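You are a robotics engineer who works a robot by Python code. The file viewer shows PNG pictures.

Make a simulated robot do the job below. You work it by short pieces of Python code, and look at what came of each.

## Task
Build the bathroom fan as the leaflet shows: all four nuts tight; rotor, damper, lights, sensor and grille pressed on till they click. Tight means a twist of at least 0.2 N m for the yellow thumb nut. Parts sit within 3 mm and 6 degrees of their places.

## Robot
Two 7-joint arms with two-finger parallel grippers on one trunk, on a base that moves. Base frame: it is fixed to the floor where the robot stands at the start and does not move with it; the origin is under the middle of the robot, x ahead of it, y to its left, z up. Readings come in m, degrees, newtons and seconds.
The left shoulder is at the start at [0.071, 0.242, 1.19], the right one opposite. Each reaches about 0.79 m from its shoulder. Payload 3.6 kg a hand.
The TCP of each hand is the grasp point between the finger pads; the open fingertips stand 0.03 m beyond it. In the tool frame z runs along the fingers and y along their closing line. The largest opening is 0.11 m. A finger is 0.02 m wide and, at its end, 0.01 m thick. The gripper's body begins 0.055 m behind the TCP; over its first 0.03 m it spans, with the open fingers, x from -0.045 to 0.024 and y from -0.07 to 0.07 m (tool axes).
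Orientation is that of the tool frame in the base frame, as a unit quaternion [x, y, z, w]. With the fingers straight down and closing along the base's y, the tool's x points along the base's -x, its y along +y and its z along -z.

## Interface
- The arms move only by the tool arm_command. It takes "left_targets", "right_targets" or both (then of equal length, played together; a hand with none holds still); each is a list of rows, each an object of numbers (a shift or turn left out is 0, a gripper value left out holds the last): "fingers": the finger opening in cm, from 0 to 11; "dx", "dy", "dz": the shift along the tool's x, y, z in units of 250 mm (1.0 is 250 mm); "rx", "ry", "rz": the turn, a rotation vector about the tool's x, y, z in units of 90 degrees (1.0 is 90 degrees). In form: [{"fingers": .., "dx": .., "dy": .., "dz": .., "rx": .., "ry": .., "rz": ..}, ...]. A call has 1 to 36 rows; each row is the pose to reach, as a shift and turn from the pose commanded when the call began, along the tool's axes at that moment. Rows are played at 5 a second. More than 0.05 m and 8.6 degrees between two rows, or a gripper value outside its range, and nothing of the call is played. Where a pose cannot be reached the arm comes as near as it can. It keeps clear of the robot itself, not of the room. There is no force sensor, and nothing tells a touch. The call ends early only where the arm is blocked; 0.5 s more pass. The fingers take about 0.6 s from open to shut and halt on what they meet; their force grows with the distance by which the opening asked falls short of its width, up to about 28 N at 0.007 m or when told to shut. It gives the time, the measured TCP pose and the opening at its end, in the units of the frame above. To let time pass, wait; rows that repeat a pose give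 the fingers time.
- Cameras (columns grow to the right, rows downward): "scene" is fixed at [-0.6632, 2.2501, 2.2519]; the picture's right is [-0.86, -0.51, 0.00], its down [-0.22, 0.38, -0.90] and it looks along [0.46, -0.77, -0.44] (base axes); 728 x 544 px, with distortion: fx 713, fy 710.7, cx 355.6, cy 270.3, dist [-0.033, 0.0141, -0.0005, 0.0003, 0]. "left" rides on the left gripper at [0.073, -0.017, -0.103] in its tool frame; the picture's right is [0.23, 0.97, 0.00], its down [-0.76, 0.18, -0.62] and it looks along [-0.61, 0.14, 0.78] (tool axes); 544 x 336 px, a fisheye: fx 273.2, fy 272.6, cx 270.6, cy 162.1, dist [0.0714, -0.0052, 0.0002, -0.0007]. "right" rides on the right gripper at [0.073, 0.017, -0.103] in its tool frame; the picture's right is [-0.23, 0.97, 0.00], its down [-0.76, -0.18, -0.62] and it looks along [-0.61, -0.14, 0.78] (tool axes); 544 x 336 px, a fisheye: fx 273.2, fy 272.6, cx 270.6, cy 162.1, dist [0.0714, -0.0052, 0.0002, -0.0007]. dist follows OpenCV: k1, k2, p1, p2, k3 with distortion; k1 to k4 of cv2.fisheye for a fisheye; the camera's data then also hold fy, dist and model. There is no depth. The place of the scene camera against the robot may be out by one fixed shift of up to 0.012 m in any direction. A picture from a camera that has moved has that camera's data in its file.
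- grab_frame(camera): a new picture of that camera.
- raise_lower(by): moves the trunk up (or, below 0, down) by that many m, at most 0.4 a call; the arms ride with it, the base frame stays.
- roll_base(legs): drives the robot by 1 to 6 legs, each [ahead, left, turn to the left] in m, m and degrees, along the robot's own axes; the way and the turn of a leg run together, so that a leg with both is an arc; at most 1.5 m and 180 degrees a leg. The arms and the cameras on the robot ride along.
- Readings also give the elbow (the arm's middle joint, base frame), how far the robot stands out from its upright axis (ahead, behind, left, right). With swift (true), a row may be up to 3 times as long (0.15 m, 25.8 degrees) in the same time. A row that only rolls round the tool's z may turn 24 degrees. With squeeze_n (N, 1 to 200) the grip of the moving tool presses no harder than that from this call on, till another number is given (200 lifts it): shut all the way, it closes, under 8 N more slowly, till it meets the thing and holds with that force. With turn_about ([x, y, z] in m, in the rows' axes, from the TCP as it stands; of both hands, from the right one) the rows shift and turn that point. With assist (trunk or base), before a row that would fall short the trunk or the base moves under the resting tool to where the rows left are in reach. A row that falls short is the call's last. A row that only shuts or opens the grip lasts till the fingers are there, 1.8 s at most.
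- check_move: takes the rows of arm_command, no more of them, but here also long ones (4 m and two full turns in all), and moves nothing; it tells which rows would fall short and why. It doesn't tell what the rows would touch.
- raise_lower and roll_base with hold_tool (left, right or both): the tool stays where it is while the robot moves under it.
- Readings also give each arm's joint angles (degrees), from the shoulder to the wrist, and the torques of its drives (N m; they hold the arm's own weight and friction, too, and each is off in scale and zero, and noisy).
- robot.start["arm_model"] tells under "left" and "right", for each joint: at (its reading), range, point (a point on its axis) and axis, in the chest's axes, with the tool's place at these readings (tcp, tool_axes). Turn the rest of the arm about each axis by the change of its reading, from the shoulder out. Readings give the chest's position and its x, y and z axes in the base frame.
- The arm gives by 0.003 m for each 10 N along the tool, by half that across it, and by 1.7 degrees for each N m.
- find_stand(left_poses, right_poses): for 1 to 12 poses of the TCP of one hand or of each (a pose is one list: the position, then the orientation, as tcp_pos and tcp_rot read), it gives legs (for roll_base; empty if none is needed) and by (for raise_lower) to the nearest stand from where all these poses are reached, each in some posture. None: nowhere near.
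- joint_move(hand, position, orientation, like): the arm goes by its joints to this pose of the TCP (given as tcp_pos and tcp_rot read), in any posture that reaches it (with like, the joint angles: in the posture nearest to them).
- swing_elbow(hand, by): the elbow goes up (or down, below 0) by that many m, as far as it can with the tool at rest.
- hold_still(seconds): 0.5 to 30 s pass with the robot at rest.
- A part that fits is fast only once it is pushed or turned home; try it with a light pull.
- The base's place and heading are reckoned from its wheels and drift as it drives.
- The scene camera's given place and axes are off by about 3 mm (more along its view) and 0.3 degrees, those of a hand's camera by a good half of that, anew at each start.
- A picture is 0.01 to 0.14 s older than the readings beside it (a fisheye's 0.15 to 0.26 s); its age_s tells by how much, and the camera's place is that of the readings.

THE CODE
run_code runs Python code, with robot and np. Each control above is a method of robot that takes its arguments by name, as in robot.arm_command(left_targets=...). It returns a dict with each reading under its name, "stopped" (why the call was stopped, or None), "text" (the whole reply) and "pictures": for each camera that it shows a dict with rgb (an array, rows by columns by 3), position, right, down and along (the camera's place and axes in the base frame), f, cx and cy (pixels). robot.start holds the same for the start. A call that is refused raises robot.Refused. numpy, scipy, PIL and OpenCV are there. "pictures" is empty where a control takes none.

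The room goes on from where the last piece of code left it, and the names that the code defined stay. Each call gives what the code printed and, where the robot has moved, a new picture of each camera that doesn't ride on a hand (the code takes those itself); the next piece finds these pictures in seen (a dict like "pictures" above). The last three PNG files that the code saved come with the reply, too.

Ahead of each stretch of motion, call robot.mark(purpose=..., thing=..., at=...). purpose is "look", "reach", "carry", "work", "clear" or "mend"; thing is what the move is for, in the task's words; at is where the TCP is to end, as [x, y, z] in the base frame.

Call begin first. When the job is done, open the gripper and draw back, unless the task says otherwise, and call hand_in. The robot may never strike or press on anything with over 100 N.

Request:
begin()

```text
The code runs in /workdir/runs/start0.
time: 0.0
left_tcp_pos: [0.4676, 0.2303, 1.2094]
left_tcp_rot: [-0.001, 1.0, 0.0, 0.0]
left_finger_gap: 0.1104
left_joint angles: [132.8, 43.4, -99.7, 95.1, 161.8, -127.7, 98.0]
left_joint torques: [13.6, -2.84, 6.02, -2.05, 0.03, 0.12, 0.11]
left_elbow: [0.2753, 0.4355, 1.3241]
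right_tcp_pos: [0.3336, -0.1018, 1.2168]
right_tcp_rot: [0.0, 1.0, 0.0, -0.001]
right_finger_gap: 0.1103
right_joint angles: [128.0, 31.5, -78.8, 115.8, -99.5, 126.6, -134.3]
right_joint torques: [8.52, 0.5, 6.42, -2.1, 0.07, 0.01, -0.11]
right_elbow: [0.3143, -0.3792, 1.3348]
trunk travel left (down, up): [-0.306, 0.457]
robot x, y, heading: [-0.0001, -0.0009, 0.1]
stands out: [0.522, 0.27, 0.506, 0.445]
chest position: [0.0517, 0.0004, 1.1925]
chest axes: [[0.9898, 0.0, -0.1423], [0.0, 1.0, -0.0001], [0.1423, 0.0001, 0.9898]]
at 0 s; pictures: scene
```

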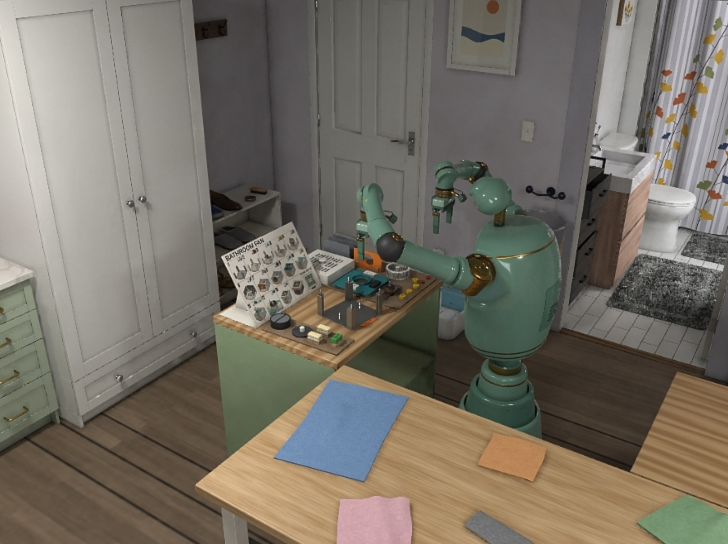

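```python
import numpy as np, cv2, os
from PIL import Image
print(robot.start.keys())
print(robot.start['arm_model'])
print(os.getcwd())
def save(name,rgb,s=1):
    im=Image.fromarray(rgb)
    if s!=1: im=im.resize((int(im.width*s),int(im.height*s)),Image.LANCZOS)
    im.save(name)
l=robot.grab_frame(camera='left'); r=robot.grab_frame(camera='right')
print(l.keys()); 
L0=l['pictures']['left'];R0=r['pictures']['right']
print({k:v for k,v in L0.items() if k!='rgb'})
S0=robot.start['pictures']['scene']
print({k:v for k,v in S0.items() if k!='rgb'})
save('l.png',L0['rgb'],2);save('r.png',R0['rgb'],2)
save('s.png',S0['rgb'][200:380,200:460],5)
```

```text
dict_keys(['stopped', 'text', 'time', 'left_tcp_pos', 'left_tcp_rot', 'left_finger_gap', 'left_joint angles', 'left_joint torques', 'left_elbow', 'right_tcp_pos', 'right_tcp_rot', 'right_finger_gap', 'right_joint angles', 'right_joint torques', 'right_elbow', 'trunk travel left (down, up)', 'robot x, y, heading', 'stands out', 'chest position', 'chest axes', 'pictures', 'arm_model'])
{'left': {'at': [132.79, 43.36, -99.67, 95.13, 161.8, -127.65, 97.97], 'range': [[-66.0, 170.0], [-23.0, 147.0], [-147.0, 147.0], [2.0, 144.0], [-164.0, 164.0], [-164.0, 164.0], [-172.0, 172.0]], 'point': [[0.0194, 0.1736, 0.0002], [0.0194, 0.2416, 0.0002], [0.0693, 0.3059, 0.0465], [0.2035, 0.435, 0.1642], [0.2723, 0.3816, 0.2063], [0.3821, 0.2298, 0.2633], [0.3899, 0.2298, 0.2088]], 'axis': [[0.0, -1.0, -0.0001], [-0.6796, 0.0, 0.7336], [-0.5333, -0.6866, -0.4941], [0.5853, 0.1222, -0.8015], [-0.5606, 0.7752, -0.2912], [-0.9203, 0.1196, 0.3725], [-0.1429, 0.0003, 0.9897]], 'slides': [False, False, False, False, False, False, False], 'tcp': [0.4092, 0.2297, 0.0752], 'tool_axes': [[-0.9897, -0.0008, -0.1429], [-0.0007, 1.0, -0.0004], [0.1429, -0.0003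, -0.9897]]}, 'right': {'at': [128.02, 31.52, -78.79, 115.85, -99.46, 126.56, -134.3], 'range': [[-66.0, 170.0], [-23.0, 147.0], [-147.0, 147.0], [2.0, 144.0], [-164.0, 164.0], [-164.0, 164.0], [-172.0, 172.0]], 'point': [[0.0194, -0.1737, 0.0002], [0.0194, -0.2418, 0.0002], [0.0822, -0.2907, 0.0494], [0.2371, -0.3805, 0.1778], [0.2549, -0.2932, 0.2154], [0.2476, -0.1012, 0.2532], [0.2554, -0.1012, 0.1987]], 'axis': [[0.0, -1.0, -0.0001], [0.6164, 0.0, -0.7875], [0.6713, -0.5228, 0.5254], [-0.6846, -0.1658, 0.7098], [-0.0371, 0.9805, 0.1932], [-0.5429, 0.6045, -0.583], [0.1417, 0.0001, -0.9899]], 'slides': [False, False, False, False, False, False, False], 'tcp': [0.2746, -0.1012, 0.0651], 'tool_axes': [[-0.9899, -0.0006, -0.1417], [-0.0006, 1.0, 0.0], [0.1417, 0.0001, -0.9899]]}}
/workdir/runs/start0
dict_keys(['stopped', 'text', 'taken', 'pictures'])
{'position': array([0.3945, 0.2128, 1.3126]), 'right': array([-0.2279,  0.9737,  0.0015]), 'down': array([0.7623, 0.1774, 0.6225]), 'along': array([ 0.6058,  0.143 , -0.7827]), 'f': 273.2, 'cx': 270.6, 'cy': 162.1, 'fy': 272.6, 'dist': array([ 0.0714, -0.0052,  0.0002, -0.0007]), 'model': 'fisheye', 'age_s': 0.247}
{'position': array([-0.6632,  2.2501,  2.2519]), 'right': array([-0.8603, -0.5098,  0.    ]), 'down': array([-0.2227,  0.3758, -0.8995]), 'along': array([ 0.4586, -0.7739, -0.4369]), 'f': 713.0, 'cx': 355.6, 'cy': 270.3, 'fy': 710.7, 'dist': array([-0.033 ,  0.0141, -0.0005,  0.0003,  0.    ]), 'model': 'radial', 'age_s': 0.139}
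at 0 s; pictures: l.png, r.png, s.png
```

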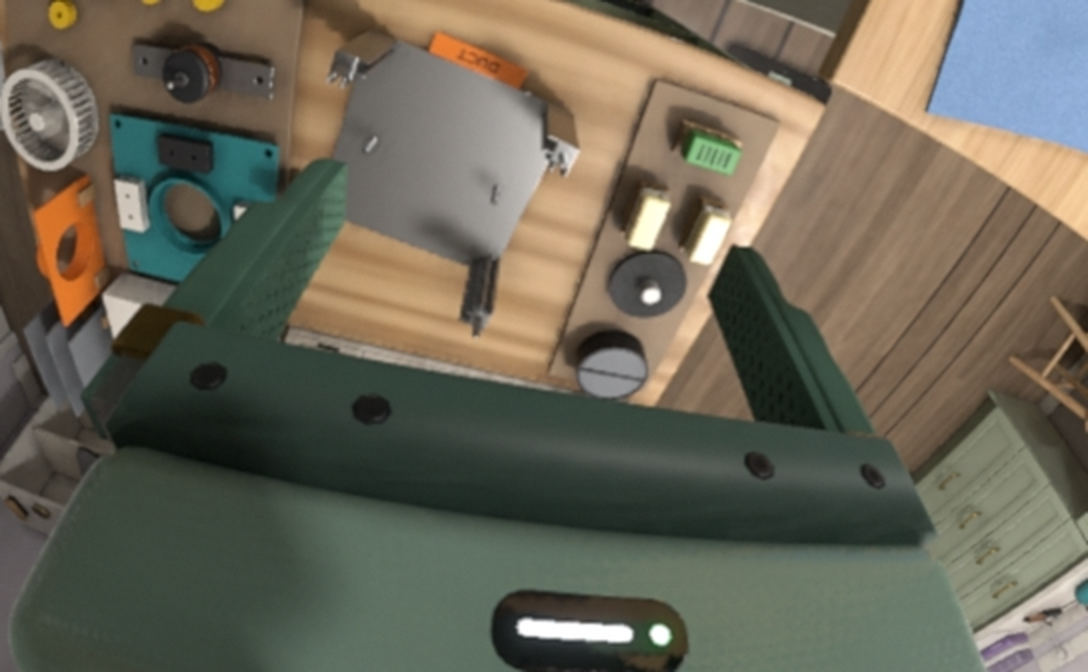

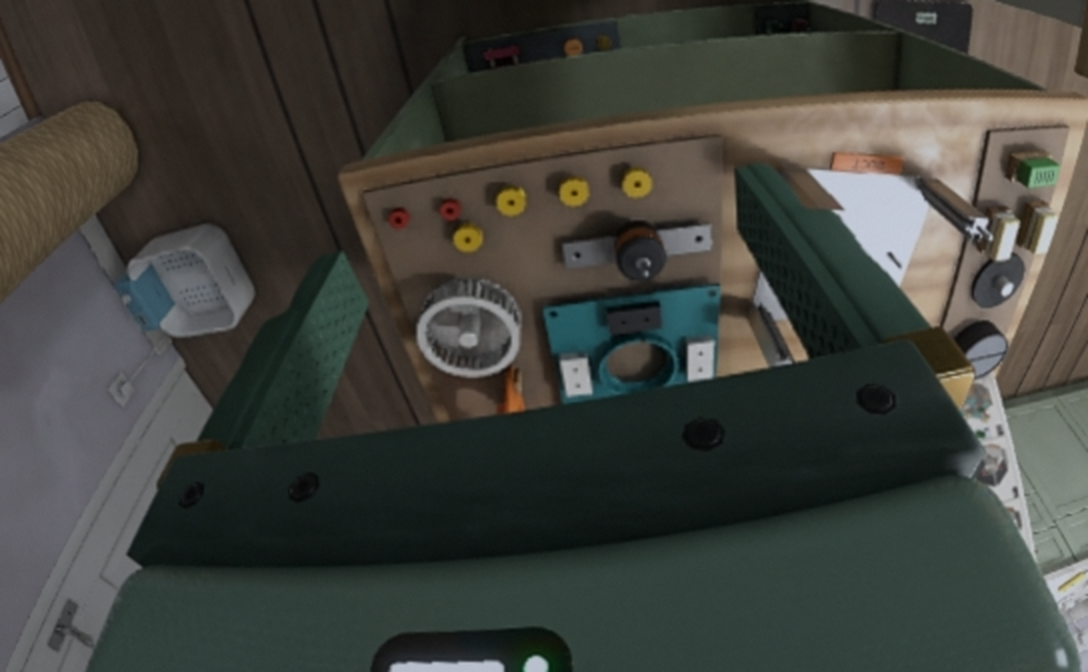

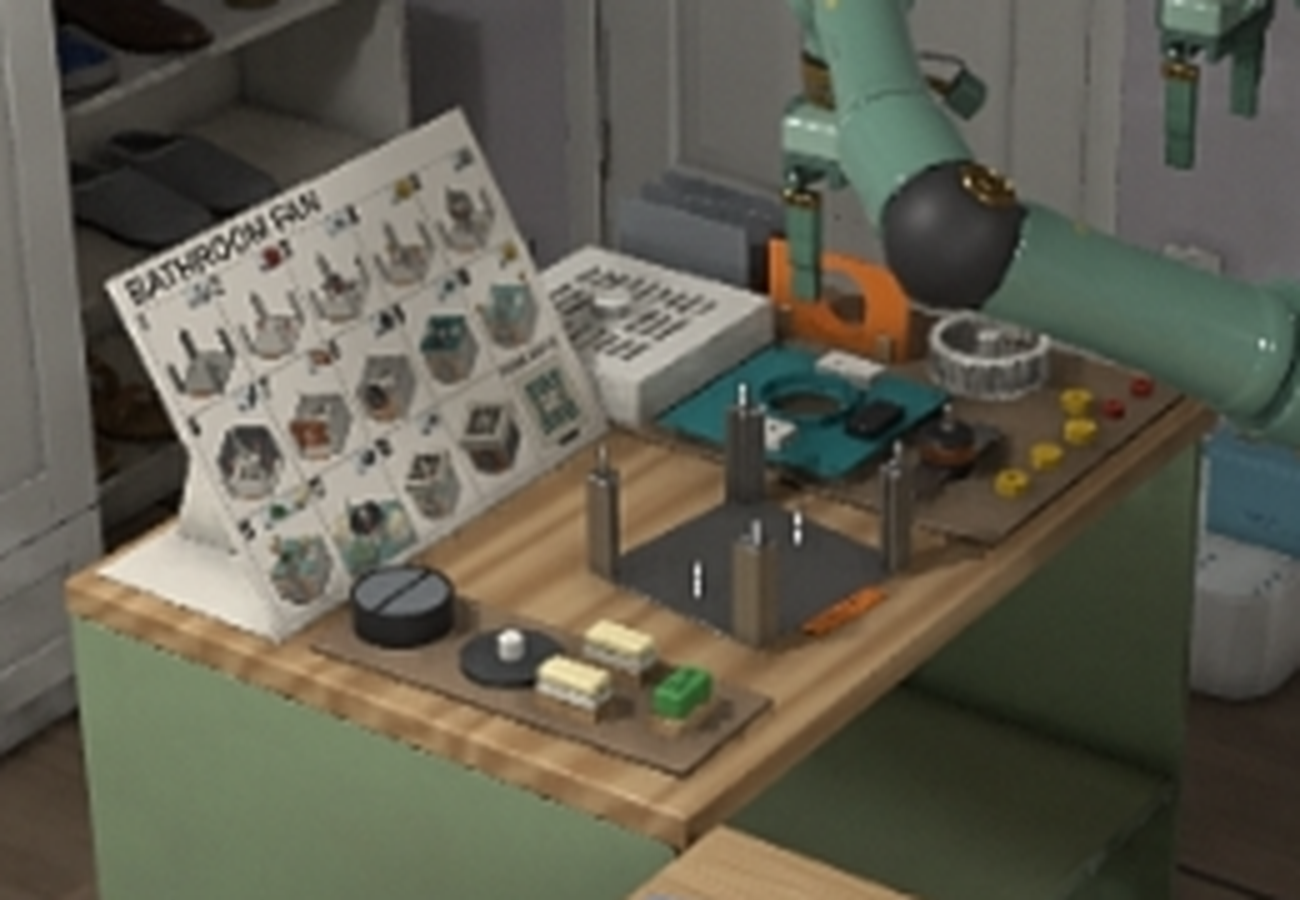

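```python
lib = r'''
import numpy as np, cv2
from PIL import Image, ImageDraw
from scipy.spatial.transform import Rotation as Rot, Slerp
def save(name,rgb,s=1):
    im=Image.fromarray(np.ascontiguousarray(rgb))
    if s!=1: im=im.resize((int(im.width*s),int(im.height*s)),Image.BICUBIC)
    im.save(name)
def camR(c):
    R=np.array([c['right'],c['down'],c['along']],float)
    u,s,vt=np.linalg.svd(R); return u@vt
def proj(c,P):
    P=np.asarray(P,float); sh=P.shape[:-1]
    q=(P.reshape(-1,3)-np.array(c['position']))@camR(c).T
    k=c['dist']
    if c['model']=='fisheye':
        r=np.hypot(q[:,0],q[:,1]); th=np.arctan2(r,q[:,2])
        td=th*(1+k[0]*th**2+k[1]*th**4+k[2]*th**6+k[3]*th**8)
        s=td/np.maximum(r,1e-12); x=q[:,0]*s;y=q[:,1]*s
    else:
        a=q[:,0]/q[:,2];b=q[:,1]/q[:,2];r2=a*a+b*b
        d=1+k[0]*r2+k[1]*r2**2+k[4]*r2**3
        x=a*d+2*k[2]*a*b+k[3]*(r2+2*a*a); y=b*d+k[2]*(r2+2*b*b)+2*k[3]*a*b
    return np.stack([x*c['f']+c['cx'],y*c['fy']+c['cy']],-1).reshape(sh+(2,))
def ray(c,uv):
    x=(uv[0]-c['cx'])/c['f'];y=(uv[1]-c['cy'])/c['fy'];k=c['dist']
    if c['model']=='fisheye':
        td=np.hypot(x,y);th=td
        for i in range(30): th=td/(1+k[0]*th**2+k[1]*th**4+k[2]*th**6+k[3]*th**8)
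        s=np.sin(th)/max(td,1e-12); d=np.array([x*s,y*s,np.cos(th)])
    else:
        a,b=x,y
        for i in range(20):
            r2=a*a+b*b;dd=1+k[0]*r2+k[1]*r2**2+k[4]*r2**3
            a=(x-2*k[2]*a*b-k[3]*(r2+2*a*a))/dd; b=(y-k[2]*(r2+2*b*b)-2*k[3]*a*b)/dd
        d=np.array([a,b,1.]);d/=np.linalg.norm(d)
    return camR(c).T@d
def onz(c,uv,z):
    d=ray(c,uv);p=np.array(c['position']);return p+d*(z-p[2])/d[2]
def tri(*obs):
    A=np.zeros((3,3));b=np.zeros(3)
    for c,uv in obs:
        d=ray(c,uv);M=np.eye(3)-np.outer(d,d);A+=M;b+=M@np.array(c['position'])
    P=np.linalg.solve(A,b)
    return P,[np.round(proj(c,P)-np.array(uv),2) for c,uv in obs]
def warp(c,P,interp=cv2.INTER_CUBIC):
    uv=proj(c,P).astype(np.float32)
    return cv2.remap(c['rgb'],uv[...,0],uv[...,1],interp)
def ortho(c,z,x0,x1,y0,y1,res=0.0005,grid=0.02,name=None,gain=1.0,pts=None):
    # up = +x, left = +y
    xs=np.arange(x1,x0,-res);ys=np.arange(y1,y0,-res)
    X,Y=np.meshgrid(xs,ys,indexing='ij');P=np.stack([X,Y,np.full_like(X,z)],-1)
    im=warp(c,P)
    if gain!=1: im=np.clip(255*(im/255.)**(1/gain),0,255).astype(np.uint8)
    im=np.ascontiguousarray(im)
    if grid:
        for gx in np.arange(np.ceil(x0/grid)*grid,x1,grid):
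            r=int(round((x1-gx)/res));cv2.line(im,(0,r),(8,r),(255,255,0),1);cv2.putText(im,'%.3f'%gx,(10,r+4),0,0.38,(255,255,0),1)
            for gy in np.arange(np.ceil(y0/grid)*grid,y1,grid):
                cc=int(round((y1-gy)/res));cv2.drawMarker(im,(cc,r),(0,255,255),0,4,1)
        for gy in np.arange(np.ceil(y0/grid)*grid,y1,grid):
            cc=int(round((y1-gy)/res));cv2.line(im,(cc,0),(cc,8),(255,255,0),1);cv2.putText(im,'%.2f'%gy if grid>=0.01 else '%.3f'%gy,(cc-14,20),0,0.38,(255,255,0),1)
    if pts is not None:
        for p in pts: cv2.drawMarker(im,(int(round((y1-p[1])/res)),int(round((x1-p[0])/res))),(255,0,255),0,9,1)
    if name: Image.fromarray(im).save(name)
    return im
def crop(c,u0,v0,u1,v1,s,name=None,gain=1.0,pts=None,tick=10,lines=None):
    u0,v0,u1,v1=[int(a) for a in (u0,v0,u1,v1)]
    U,V=np.meshgrid(u0+np.arange(int((u1-u0)*s))/s,v0+np.arange(int((v1-v0)*s))/s)
    im=cv2.remap(c['rgb'],U.astype(np.float32),V.astype(np.float32),cv2.INTER_CUBIC)
    if gain!=1: im=np.clip(255*(im/255.)**(1/gain),0,255).astype(np.uint8)
    im=np.ascontiguousarray(im)
    if tick:
        for u in range(int(np.ceil(u0/tick))*tick,u1,tick):
            x=int((u-u0)*s);cv2.line(im,(x,0),(x,7),(255,255,0),1);cv2.putText(im,str(u),(x-12,19),0,0.38,(255,255,0),1)
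        for v in range(int(np.ceil(v0/tick))*tick,v1,tick):
            y=int((v-v0)*s);cv2.line(im,(0,y),(7,y),(255,255,0),1);cv2.putText(im,str(v),(9,y+4),0,0.38,(255,255,0),1)
    if pts is not None:
        for p in pts:
            q=proj(c,p) if len(p)==3 else p
            cv2.drawMarker(im,(int(round((q[0]-u0)*s)),int(round((q[1]-v0)*s))),(255,0,255),0,9,1)
    if lines is not None:
        for L in lines:
            q=(proj(c,np.array(L))-[u0,v0])*s
            cv2.polylines(im,[np.round(q*8).astype(np.int32)],False,(0,255,255),1,cv2.LINE_AA,3)
    if name: Image.fromarray(im).save(name)
    return im
def view(c,target,fov=30,size=(1100,800),up=(0,0,1),name=None,gain=1.0):
    p=np.array(c['position']);a=np.array(target)-p;a/=np.linalg.norm(a)
    r=np.cross(a,up);r/=np.linalg.norm(r);d=np.cross(a,r)
    f=size[0]/2/np.tan(np.radians(fov/2))
    U,V=np.meshgrid(np.arange(size[0])-size[0]/2,np.arange(size[1])-size[1]/2)
    P=p+a+U[...,None]/f*r+V[...,None]/f*d
    im=warp(c,P)
    if gain!=1: im=np.clip(255*(im/255.)**(1/gain),0,255).astype(np.uint8)
    if name: Image.fromarray(im).save(name)
    return im
'''
open('lib.py','w').write(lib); exec(lib)
np.set_printoptions(precision=4,suppress=True,linewidth=150)
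def grab(h,n=1):
    cs=[robot.grab_frame(camera=h)['pictures'][h] for i in range(n)]
    c=dict(cs[-1]); 
    if n>1: c['rgb']=np.round(np.mean([k['rgb'].astype(float) for k in cs],0)).astype(np.uint8)
    return c
def sc(u,v): return (200+(u+.5)/5-.5,200+(v+.5)/5-.5)
def h2(u,v): return ((u+.5)/2-.5,(v+.5)/2-.5)
print('yellow',tri((L0,h2(62,14)),(R0,h2(468,238)),(S0,sc(1077,400))))
print('rotor hub',tri((L0,h2(37,121)),(R0,h2(468,340)),(S0,sc(988,335))))
print('motor shaft',tri((L0,h2(172,84)),(R0,h2(645,265)),(S0,sc(950,408))))
print('knob',tri((L0,h2(651,294)),(R0,h2(1007,287)),(S0,sc(511,637))))
print('mat corner',tri((L0,h2(777,123)),(R0,h2(1067,127)),(S0,sc(682,775))))
print('mat corner',tri((L0,h2(656,80)),(R0,h2(989,130)),(S0,sc(772,703))))
for uv in [(278,643),(607,428),(70,580),(688,820),(1215,395)]:
    print(uv,onz(S0,sc(*uv),0.85))
a=robot.grab_frame(camera='left')['pictures']['left']['rgb']
print(np.abs(a.astype(int)-L0['rgb']).mean())
```

```text
yellow (array([ 0.4867, -0.1998,  0.8901]), [array([-4.22,  2.41]), array([3.93, 2.64]), array([1.94, 2.03])])
rotor hub (array([ 0.5863, -0.2304,  0.9113]), [array([-3.59,  4.04]), array([3.05, 2.68]), array([2.33, 2.63])])
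motor shaft (array([ 0.5286, -0.0505,  0.9332]), [array([-4.11,  1.87]), array([3.92, 5.46]), array([2.24, 2.85])])
knob (array([0.6651, 0.3821, 0.8964]), [array([-0.73,  3.4 ]), array([1.13, 2.94]), array([2.54, 2.72])])
mat corner (array([0.4799, 0.4395, 0.8718]), [array([-0.58,  2.43]), array([1.41, 3.03]), array([2.59, 1.76])])
mat corner (array([0.4749, 0.3242, 0.8726]), [array([-1.18,  1.93]), array([2.04, 3.34]), array([2.34, 1.67])])
(278, 643) [0.8801 0.4055 0.85  ]
(607, 428) [ 0.8616 -0.0301  0.85  ]
(70, 580) [1.0838 0.4119 0.85  ]
(688, 820) [0.4773 0.4535 0.85  ]
(1215, 395) [ 0.4366 -0.3561  0.85  ]
12.104879712301587
at 0 s; pictures: none, as the robot has not moved
```

```python
L0=grab('left',8);R0=grab('right',8);S0=grab('scene',8)
print('yellow',tri((L0,h2(62,14)),(R0,h2(468,238))))
print('rotor hub',tri((L0,h2(37,121)),(R0,h2(468,340))))
print('motor shaft',tri((L0,h2(172,84)),(R0,h2(645,265))))
print('knob',tri((L0,h2(651,294)),(R0,h2(1007,287))))
print('mat corner',tri((L0,h2(777,123)),(R0,h2(1067,127))))
print('mat corner',tri((L0,h2(656,80)),(R0,h2(989,130))))
ortho(L0,0.865,0.42,0.9,-0.34,0.48,res=0.0006,grid=0.05,name='a.png')
ortho(R0,0.865,0.42,0.9,-0.34,0.48,res=0.0006,grid=0.05,name='b.png',gain=1.3)
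crop(S0,215,215,335,335,9,name='c.png')
print(robot.grab_frame(camera='left')['text'])
```

```text
yellow (array([ 0.4883, -0.21  ,  0.8695]), [array([-0.52,  0.88]), array([ 0.16, -0.97])])
rotor hub (array([ 0.5876, -0.2386,  0.895 ]), [array([-0.76,  1.25]), array([ 0.21, -1.36])])
motor shaft (array([ 0.5303, -0.0548,  0.9138]), [array([ 0.41, -0.71]), array([-0.12,  0.72])])
knob (array([0.6626, 0.384 , 0.8881]), [array([-0.04,  0.06]), array([ 0.02, -0.06])])
mat corner (array([0.4771, 0.4436, 0.8624]), [array([ 0.07, -0.07]), array([-0.04,  0.07])])
mat corner (array([0.4733, 0.3283, 0.8601]), [array([ 0.13, -0.15]), array([-0.06,  0.14])])
taken
at 0 s; pictures: a.png, b.png, c.png
```

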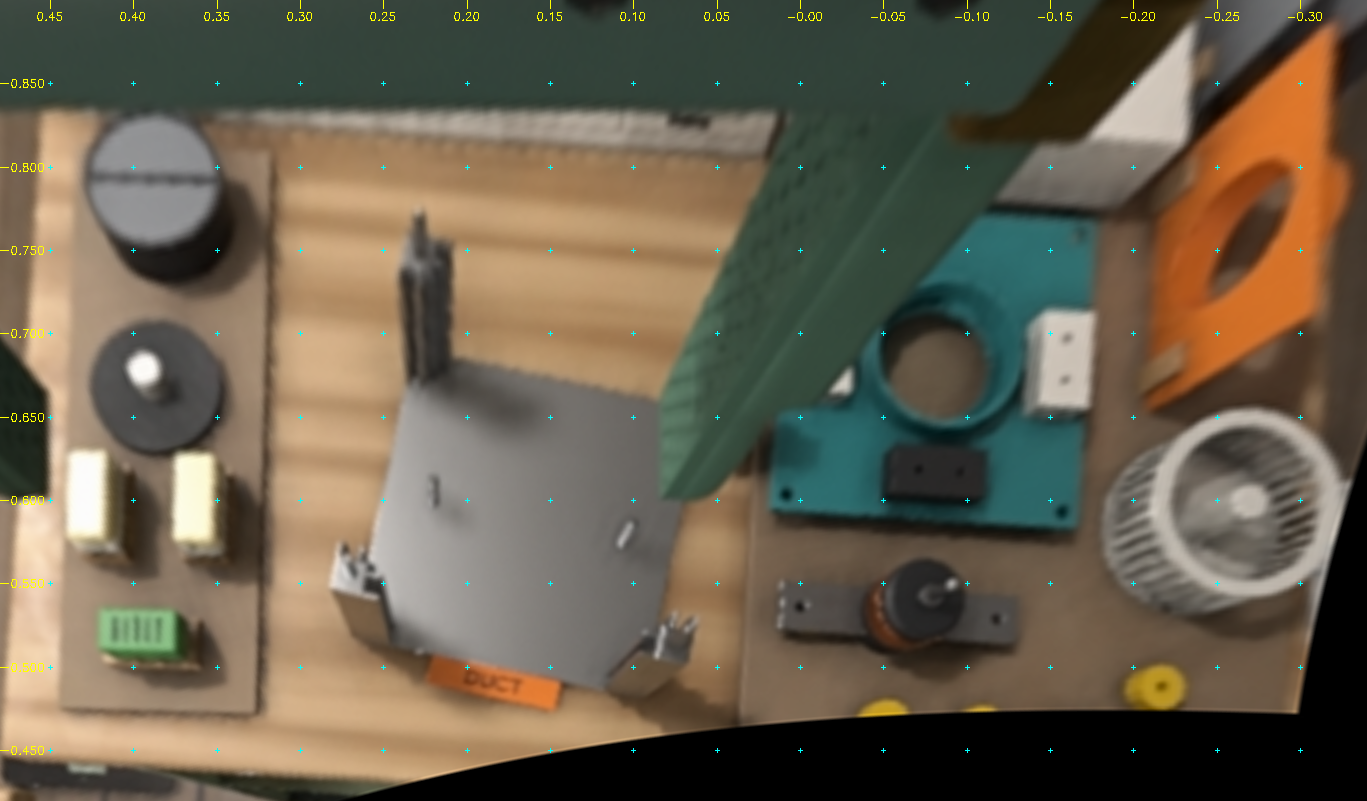

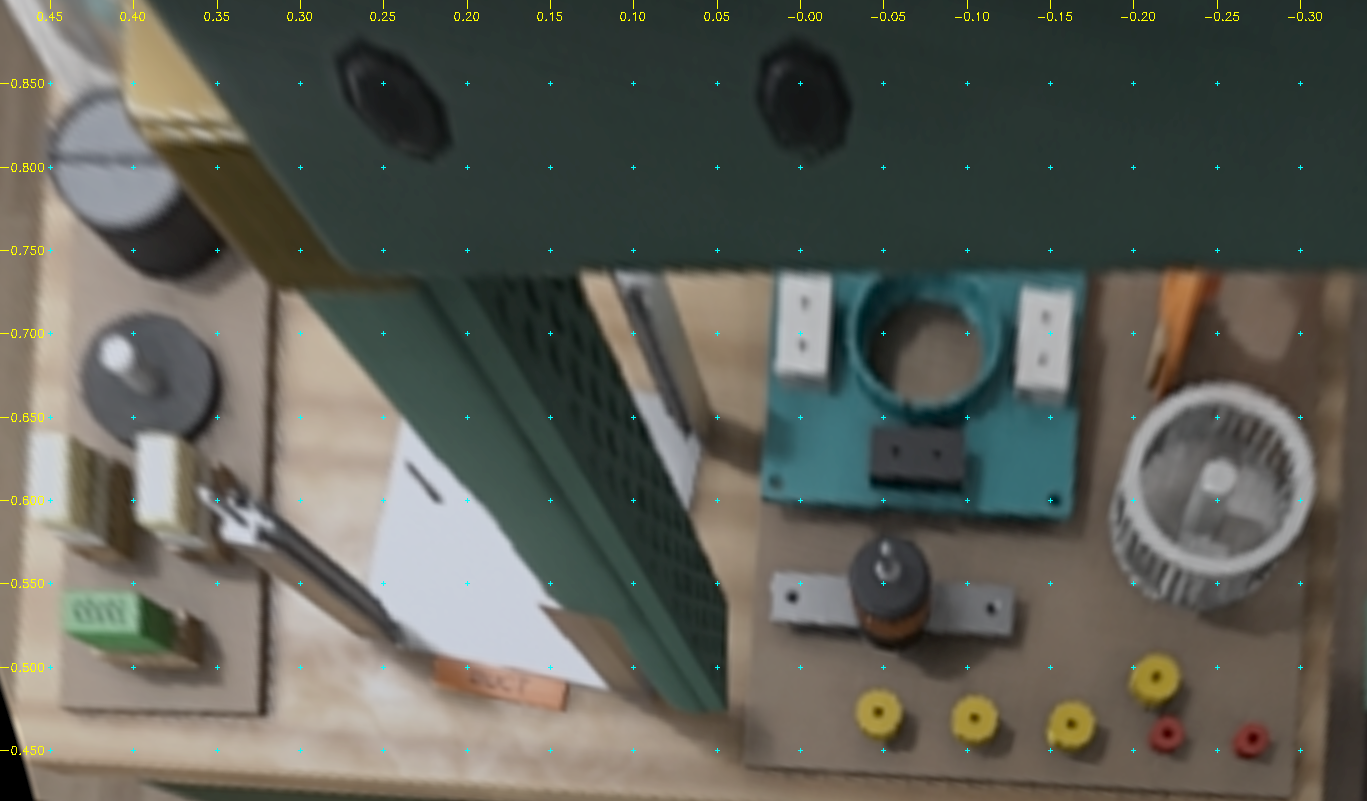

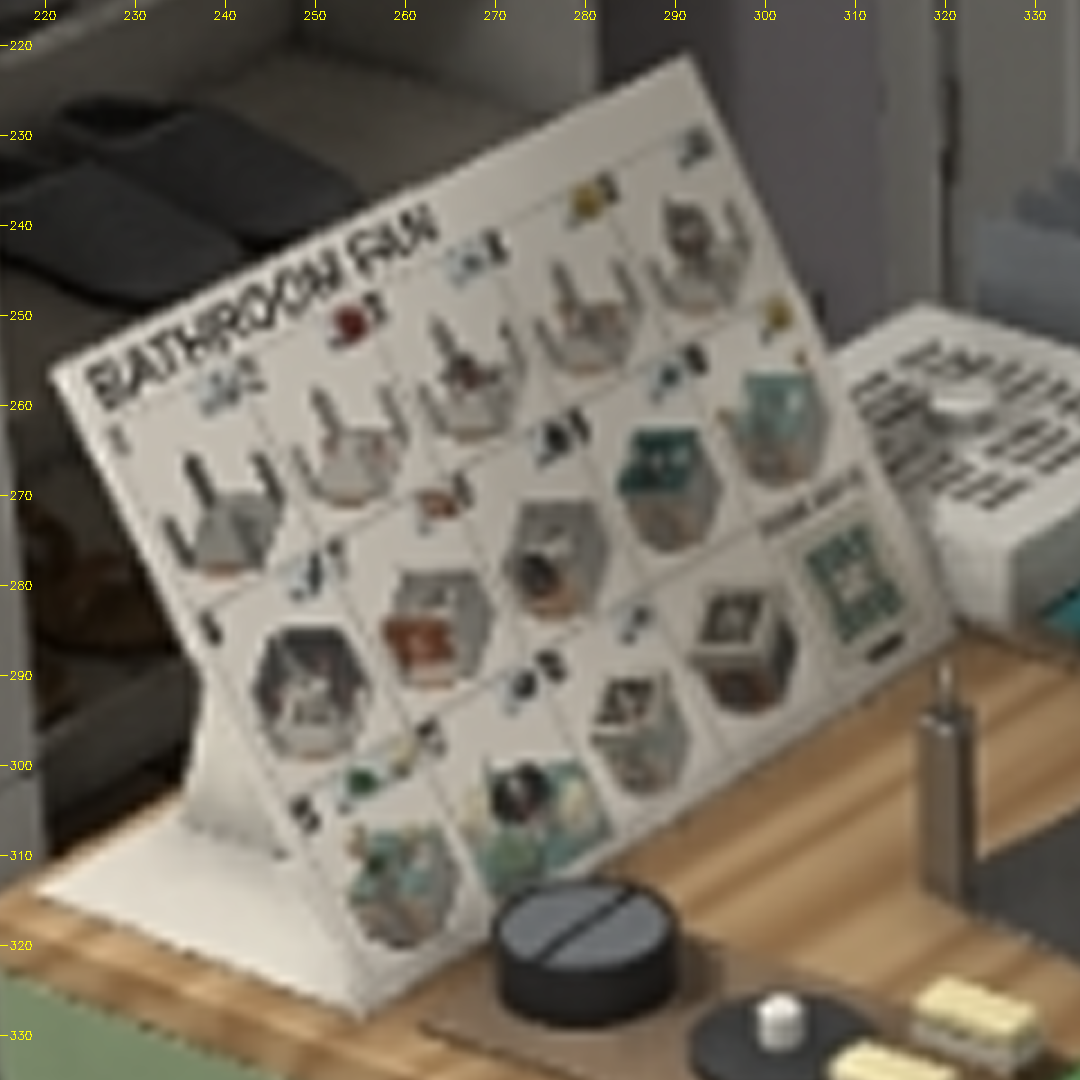

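```python
lib2 = r'''
class St: pass
def upd(r):
    global last
    last=r
    return r
def tcp(h): return np.array(last[h+'_tcp_pos']), Rot.from_quat(last[h+'_tcp_rot'])
DOWN=Rot.from_quat([0,1,0,0])
def ori(yaw=0,pitch=0,roll=0):
    # yaw about base z; pitch>0 tilts the fingers toward the tool's -x (ahead, for yaw 0); roll about the tool's x
    return Rot.from_euler('z',yaw,degrees=True)*DOWN*Rot.from_euler('y',-pitch,degrees=True)*Rot.from_euler('x',roll,degrees=True)
def row(p0,R0,p,R,f=None):
    d=R0.inv().apply(np.array(p)-p0)/0.25; r=(R0.inv()*R).as_rotvec()/(np.pi/2)
    o=dict(dx=float(d[0]),dy=float(d[1]),dz=float(d[2]),rx=float(r[0]),ry=float(r[1]),rz=float(r[2]))
    if f is not None: o['fingers']=float(np.clip(f*100,0,11))
    return o
def camat(h,p,R):
    s=1 if h=='left' else -1
    c=dict(CAM0[h]); 
    c['position']=np.array(p)+R.apply(CT[h]['position'])
    for k in('right','down','along'): c[k]=R.apply(CT[h][k])
    return c
'''
exec(lib2); open('lib2.py','w').write(lib2)
last=robot.start
CAM0={'left':L0,'right':R0};CT={}
for h in CAM0:
    p,R=tcp(h);c=CAM0[h]
    CT[h]={'position':R.inv().apply(np.array(c['position'])-p),**{k:R.inv().apply(c[k]) for k in('right','down','along')}}
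    print(CT[h])
from scipy.optimize import least_squares
pts=[([0.4883,-0.21,0.8695],sc(1077,400)),([0.5876,-0.2386,0.895],sc(988,335)),([0.5303,-0.0548,0.9138],sc(950,408)),([0.6626,0.384,0.8881],sc(511,637)),([0.4771,0.4436,0.8624],sc(682,775)),([0.4733,0.3283,0.8601],sc(772,703))]
def f(x):
    c=dict(S0);c['position']=np.array(S0['position'])+x
    return np.r_[np.concatenate([proj(c,p)-uv for p,uv in pts]),x*30]
s=least_squares(f,np.zeros(3));print(s.x,s.fun)
SSH=s.x
S1=dict(S0);S1['position']=np.array(S0['position'])+SSH
def c9(u,v): return (215+u/9,215+v/9)
bl=onz(S1,c9(360,1022),0.86);br=onz(S1,c9(957,618),0.86);print(bl,br,np.linalg.norm(bl-br))
e=(br-bl)/np.linalg.norm(br-bl)
def hit(uv,p0,n):
    d=ray(S1,uv);p=S1['position'];return p+d*((p0-p)@n)/(d@n)
tl=hit(c9(48,372),bl,e);tr=hit(c9(688,53),br,e);print(tl,tr,np.linalg.norm(tl-bl))
print(ori(0,40).apply([0,0,1]))
p0,Rr=tcp('left')
for P,R in [([0.84,0.2,1.06],ori(0,40)),([0.80,0.2,1.10],ori(0,40))]:
    print(robot.check_move(left_targets=[row(p0,Rr,P,R)])['text'])
```

```text
{'position': array([ 0.0731, -0.0174, -0.1032]), 'right': array([ 0.226 ,  0.9742, -0.0015]), 'down': array([-0.7627,  0.1759, -0.6225]), 'along': array([-0.6061,  0.1418,  0.7827])}
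{'position': array([ 0.0741,  0.0166, -0.104 ]), 'right': array([-0.2272,  0.9739,  0.0002]), 'down': array([-0.762 , -0.1775, -0.6228]), 'along': array([-0.6065, -0.1416,  0.7823])}
[-0.0063 -0.0089 -0.0263] [ 0.4459  0.294   0.7364  0.2316 -0.0005  1.3308 -0.129  -0.4468 -0.2549 -0.8202 -0.5816 -0.2824 -0.1893 -0.2673 -0.7882]
[0.8328 0.4468 0.86  ] [0.8224 0.0073 0.86  ] 0.4396261330477354
[0.9758 0.4434 1.1245] [0.9667 0.0039 1.1151] 0.30074445881380873
[ 0.6428  0.     -0.766 ]
left hand would fall short: row 1 (row 1: the arm is stretched; short by 0.071 m and 7.0 degrees; no clear posture reaches the last pose from here; it does with the base 0.1 m ahead and 0.0 to the left; with assist the robot looks for a place from which the rows are in reach)
left hand would fall short: row 1 (row 1: the arm is stretched; short by 0.011 m and 1.0 degrees; the last pose is in reach with the trunk moved by -0.05 m; with assist the robot looks for a place from which the rows are in reach)
at 0 s; pictures: scene
```

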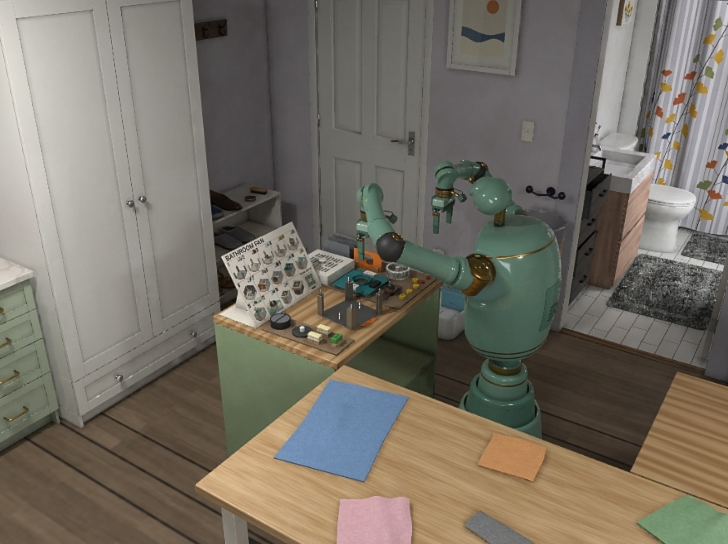

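```python
def pose(P,R): return [float(a) for a in P]+[float(a) for a in R.as_quat()]
rp=[pose([0.46,-0.27,0.88],ori(0)),pose([0.87,-0.28,0.98],ori(0)),pose([0.86,-0.12,0.92],ori(0)),pose([0.585,0.165,0.89],ori(0)),pose([0.585,0.165,1.12],ori(0)),pose([0.87,-0.28,1.12],ori(0))]
lp=[pose([0.77,0.38,0.88],ori(0)),pose([0.52,0.39,0.88],ori(0)),pose([0.585,0.165,1.05],ori(0)),pose([0.84,0.2,1.06],ori(0,40))]
print(robot.find_stand(left_poses=lp,right_poses=rp)['text'])
print(robot.find_stand(left_poses=lp)['text'])
print(robot.find_stand(right_poses=[rp[0]]+rp[3:5])['text'])
crop(S1,300,225,440,300,9,name='c.png')
crop(S1,400,280,580,450,5,name='a.png',gain=1.5,tick=20,lines=[[[0.27*np.cos(a),0.27*np.sin(a),0.0] for a in np.linspace(0,6.3,40)],[[0.27*np.cos(a),0.27*np.sin(a),0.25] for a in np.linspace(0,6.3,40)]])
```

```text
legs: None
by: None
legs: [[0.15, 0.075, 0.0]]
by: -0.2
legs: [[0.15, 0.15, 0.0]]
by: 0.0
at 0 s; pictures: scene, c.png, a.png
```

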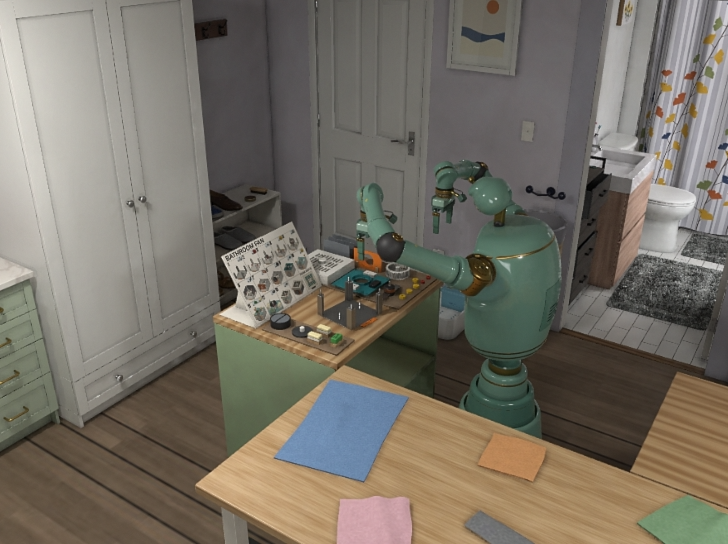

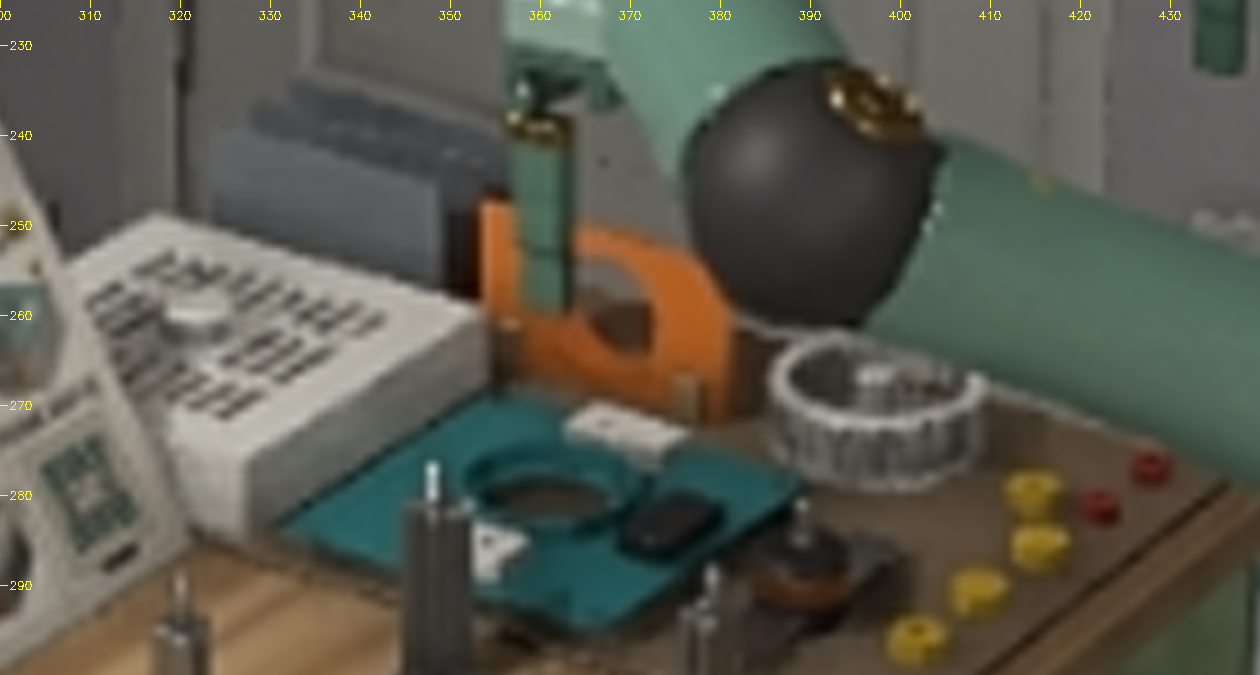

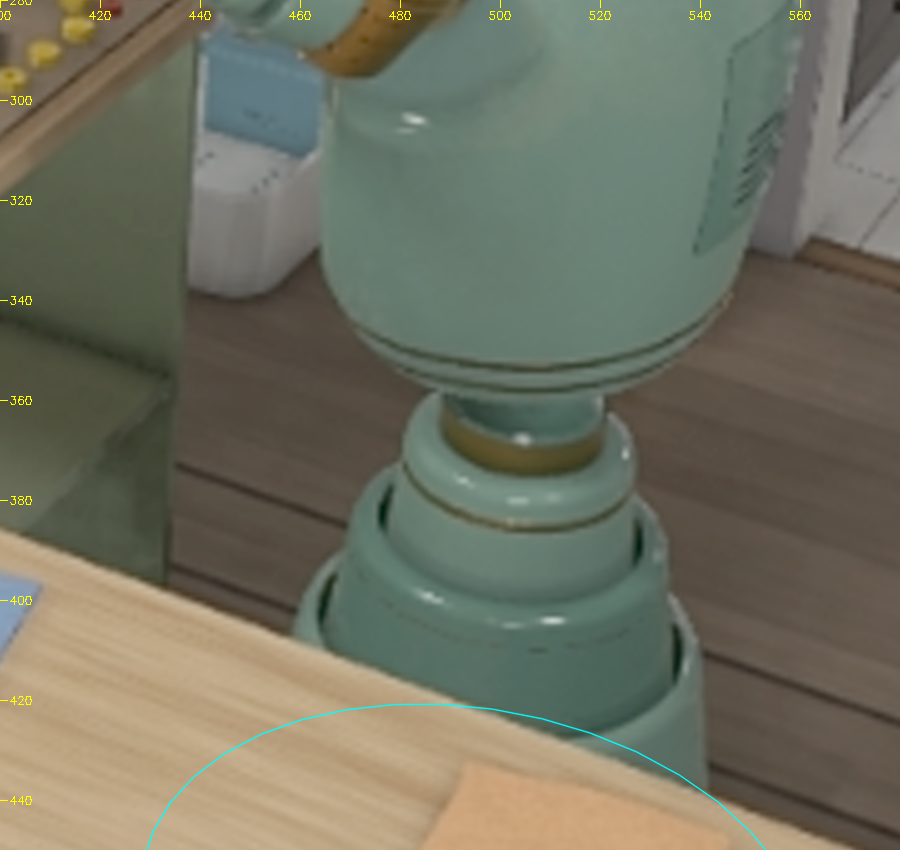

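```python
lib3 = r'''
AM=robot.start['arm_model']
def fk_chest(h,q,allpts=False):
    m=AM[h];R=np.eye(3);t=np.zeros(3);pts=[];axs=[]
    for i in range(7):
        p=np.array(m['point'][i]);a=np.array(m['axis'][i]);a=a/np.linalg.norm(a)
        pts.append(R@p+t);axs.append(R@a)
        Ri=Rot.from_rotvec(a*np.radians(q[i]-m['at'][i])).as_matrix()
        t=R@(p-Ri@p)+t;R=R@Ri
    P=R@np.array(m['tcp'])+t;T=R@np.array(m['tool_axes']).T
    return (P,T,np.array(pts),np.array(axs)) if allpts else (P,T)
def chest(r=None):
    r=r or last
    return np.array(r['chest position']),np.array(r['chest axes']).T
def chest_at(x,y,hd,dz=0):
    p,R=chest(robot.start);Z=Rot.from_euler('z',hd,degrees=True).as_matrix()
    return Z@p+[x,y,dz],Z@R
def ik(h,P,R,ch,q0,it=80):
    cp,cR=ch;Pd=cR.T@(np.array(P)-cp);Td=cR.T@R.as_matrix()
    rg=np.array(AM[h]['range']);q=np.array(q0,float)
    for k in range(it):
        p,T,pts,axs=fk_chest(h,q,True)
        e=np.r_[Pd-p,0.3*Rot.from_matrix(Td@T.T).as_rotvec()]
        if np.linalg.norm(e)<2e-4: break
        J=np.vstack([np.cross(axs,p-pts).T,0.3*axs.T])
        w=np.ones(7)
        for _ in range(3):
            Jw=J*w;dq=np.degrees(w*(Jw.T@np.linalg.solve(Jw@Jw.T+4e-4*np.eye(6),e)))
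            bad=((q<=rg[:,0]+1.01)&(dq<0))|((q>=rg[:,1]-1.01)&(dq>0))
            if not bad.any(): break
            w[bad]=0
        dq*=min(1,15/max(np.abs(dq).max(),1e-9))
        q=np.clip(q+dq,rg[:,0]+1,rg[:,1]-1)
    return q,np.linalg.norm(e),(cR@pts.T).T+cp
'''
exec(lib3); open('lib3.py','w').write(lib3)
for h in ('left','right'):
    P,T,pts,axs=fk_chest(h,AM[h]['at'],True);print(np.linalg.norm(pts[3]-pts[1]),np.linalg.norm(pts[5]-pts[3]),np.linalg.norm(P-pts[5]))
print('panel foot',onz(R0,h2(463,40),0.0), 'bench corner',onz(R0,h2(341,172),0.86))
print('other foot',onz(R0,h2(850,6),0.0))
print('shelf',tri((R0,h2(437,83)),(S1,(434,356))))
print('table',tri((L0,h2(833,86)),(S1,(340,366))))
print(onz(S1,(560,445),0.8),onz(S1,(340,366),0.8))
crop(R0,160,0,544,120,3.5,name='a.png',gain=1.8,tick=20,lines=[[[0.42,y,0] for y in np.linspace(-.4,.5,20)],[[0.5,y,0] for y in np.linspace(-.4,.5,20)]])
crop(S1,320,290,460,420,7,name='b.png',gain=1.5,tick=20,lines=[[[0.42,-0.31,z] for z in np.linspace(0,.86,20)]])
```

```text
0.31335661792915753 0.2895268726733323 0.19004217952865093
0.3133252942231125 0.28948903260745473 0.19002791900139304
panel foot [ 0.4193 -0.31    0.    ] bench corner [ 0.3978 -0.3081  0.86  ]
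other foot [0.4942 0.6192 0.    ]
shelf (array([ 0.4169, -0.2886,  0.467 ]), [array([0.05, 0.07]), array([0.06, 0.01])])
table (array([0.4311, 0.4873, 0.851 ]), [array([0.03, 0.72]), array([0.35, 0.12])])
[-0.3324  0.4505  0.8   ] [0.4734 0.4223 0.8   ]
at 0 s; pictures: a.png, b.png
```

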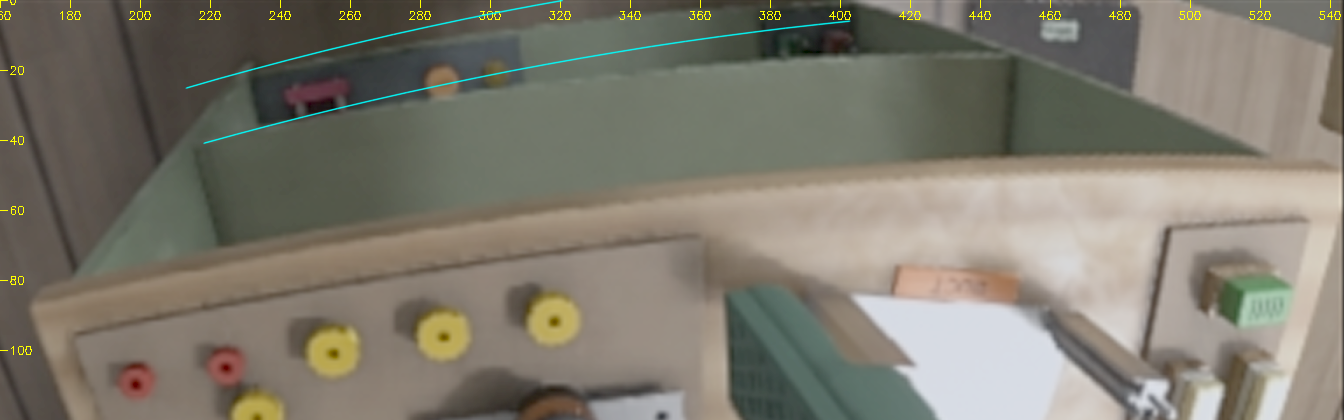

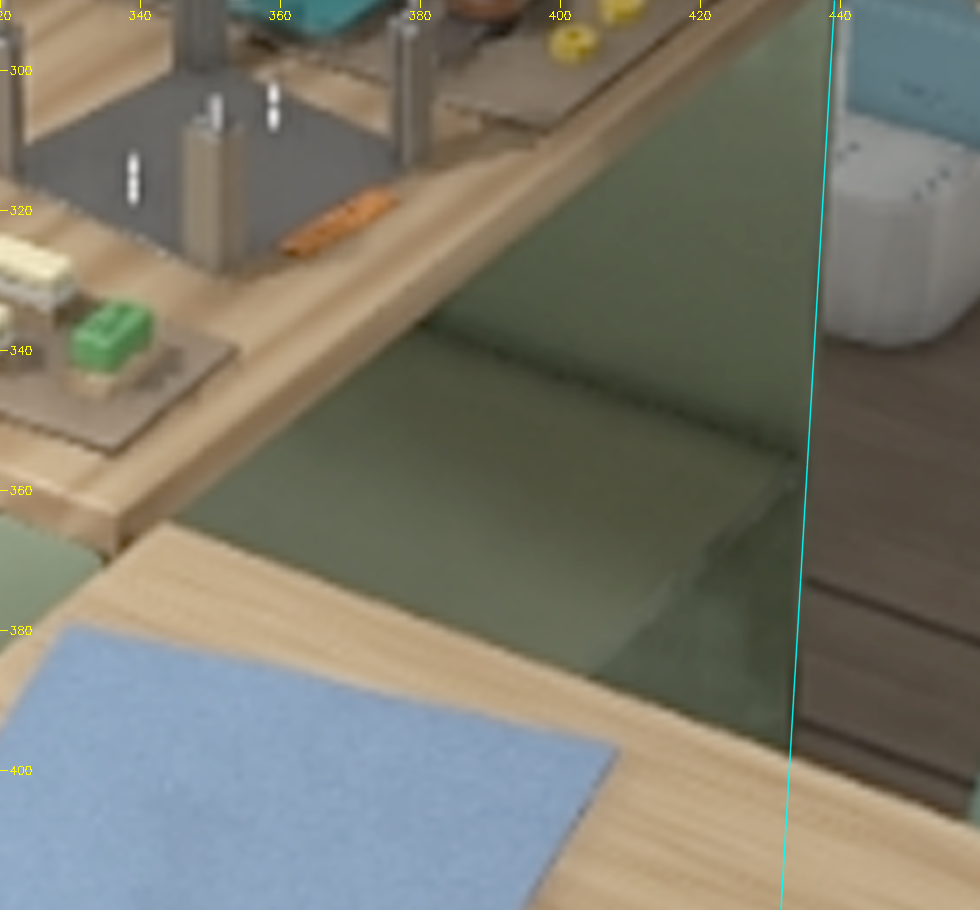

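```python
lib4 = r'''
CMD={}
def sync(h=None):
    for k in ([h] if h else ['left','right']): CMD[k]=tcp(k)
def status(r=None,hs=('left','right')):
    r=r or last
    print('t',r['time'],'stopped:',r['stopped'])
    for h in hs:
        R=Rot.from_quat(r[h+'_tcp_rot']);e=(R*DOWN.inv()).as_euler('ZYX',degrees=True)
        print(h,np.array(r[h+'_tcp_pos']),'yaw/pitch/roll',np.round([e[0],-e[1],-e[2]],2),'gap',r[h+'_finger_gap'],'q',r[h+'_joint angles'],'tq',r[h+'_joint torques'],'elbow',r[h+'_elbow'])
def plan(p0,R0,f0,wps,step=0.04,rstep=7.5,blend=0.04,endstep=None,startstep=None):
    # wps: (pos, Rot or None, fingers or None); a smooth path with rounded corners, eased at both ends
    P=[np.array(p0,float)];Rs=[R0];F=[f0]
    for w in wps:
        P.append(np.array(w[0],float));Rs.append(w[1] if len(w)>1 and w[1] is not None else Rs[-1]);F.append(w[2] if len(w)>2 and w[2] is not None else F[-1])
    n=len(P)-1
    seg=np.array([max(np.linalg.norm(P[i+1]-P[i]),np.degrees((Rs[i].inv()*Rs[i+1]).magnitude())/rstep*step,1e-5) for i in range(n)])
    S=np.r_[0,np.cumsum(seg)];sl=Slerp(S,Rot.concatenate(Rs));P=np.array(P)
    lin=lambda s: np.array([np.interp(s,S,P[:,k]) for k in range(3)])
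    def pos(s):
        for i in range(1,n):
            b=min(blend,0.45*seg[i-1],0.45*seg[i])
            if b>0 and abs(s-S[i])<b:
                t=(s-S[i]+b)/(2*b);return (1-t)**2*lin(S[i]-b)+2*t*(1-t)*P[i]+t*t*lin(S[i]+b)
        return lin(s)
    L=S[-1];e0=startstep or step/3;e1=endstep or step/4;a=step/3.0
    ss=np.linspace(0,L,400);v=np.minimum(step,np.minimum(np.sqrt(e0**2+2*a*ss),np.sqrt(e1**2+2*a*(L-ss))))
    T=np.r_[0,np.cumsum(np.diff(ss)/(0.5*(v[1:]+v[:-1])))];N=max(1,int(np.ceil(T[-1]-1e-6)))
    out=[]
    for k in range(1,N+1):
        s=min(L,np.interp(T[-1]*k/N,T,ss))
        out.append((pos(s),sl([s])[0],float(np.interp(s,S,F))))
    return out
FING={'left':0.11,'right':0.11}
def play(paths,check=False,**kw):
    n=max(len(v) for v in paths.values())
    paths={h:list(v)+[v[-1]]*(n-len(v)) for h,v in paths.items()}
    if check:
        idx=np.unique(np.round(np.linspace(0,n-1,min(n,36))).astype(int))
        a={h+'_targets':[row(*CMD[h],*v[i]) for i in idx] for h,v in paths.items()}
        t=robot.check_move(**a)['text'];print(t);return t
    nc=int(np.ceil(n/36));sz=int(np.ceil(n/nc))
    for i in range(0,n,sz):
        a={h+'_targets':[row(*CMD[h],*x) for x in v[i:i+sz]] for h,v in paths.items()}
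        r=upd(robot.arm_command(**a,**kw))
        for h,v in paths.items():
            x=v[min(i+sz,n)-1];CMD[h]=(np.array(x[0]),x[1]);FING[h]=x[2]
        if r['stopped'] or 'short' in r['text']:
            print('!!',r['text'])
            for h in paths: sync(h)
            return r
    return r
def path(h,wps,**k): return plan(*CMD[h],FING[h],wps,**k)
def go(h,wps,check=False,kw={},**k): return play({h:path(h,wps,**k)},check,**kw)
def grip(h,f,**kw): return play({h:[(CMD[h][0],CMD[h][1],f)]},**kw)
def mark(purpose,thing,at): robot.mark(purpose=purpose,thing=thing,at=[round(float(a),4) for a in at])
'''
exec(lib4); open('lib4.py','w').write(lib4)
mark('reach','the bench with the fan parts and the leaflet',[0.583,0.32,1.21])
r=upd(robot.roll_base(legs=[[0.115,0.09,0]]));print(r['text']);sync()
L1=grab('left',6);R1=grab('right',6)
save('a.png',L1['rgb'],2);save('b.png',R1['rgb'],2)
```

```text
time: 2.4
left_tcp_pos: [0.5817, 0.3185, 1.2092]
left_tcp_rot: [-0.003, 1.0, 0.0, 0.0]
left_finger_gap: 0.1104
left_joint angles: [132.8, 43.4, -99.7, 95.2, 161.8, -127.7, 98.0]
left_joint torques: [13.77, -2.53, 6.28, -1.99, 0.16, 0.09, 0.1]
left_elbow: [0.3888, 0.5231, 1.3291]
right_tcp_pos: [0.448, -0.0142, 1.2186]
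right_tcp_rot: [-0.002, 1.0, 0.0, -0.001]
right_finger_gap: 0.1103
right_joint angles: [128.0, 31.5, -78.8, 115.8, -99.4, 126.6, -134.3]
right_joint torques: [8.45, 0.68, 6.4, -2.19, 0.07, 0.04, -0.1]
right_elbow: [0.4275, -0.2925, 1.3331]
trunk travel left (down, up): [-0.306, 0.457]
robot x, y, heading: [0.1121, 0.0875, 0.3]
stands out: [0.523, 0.317, 0.506, 0.444]
chest position: [0.166, 0.0861, 1.1923]
chest axes: [[0.9898, 0.0036, -0.1427], [-0.0037, 1.0, -0.0003], [0.1427, 0.0008, 0.9898]]
at 2 s; pictures: scene, a.png, b.png
```

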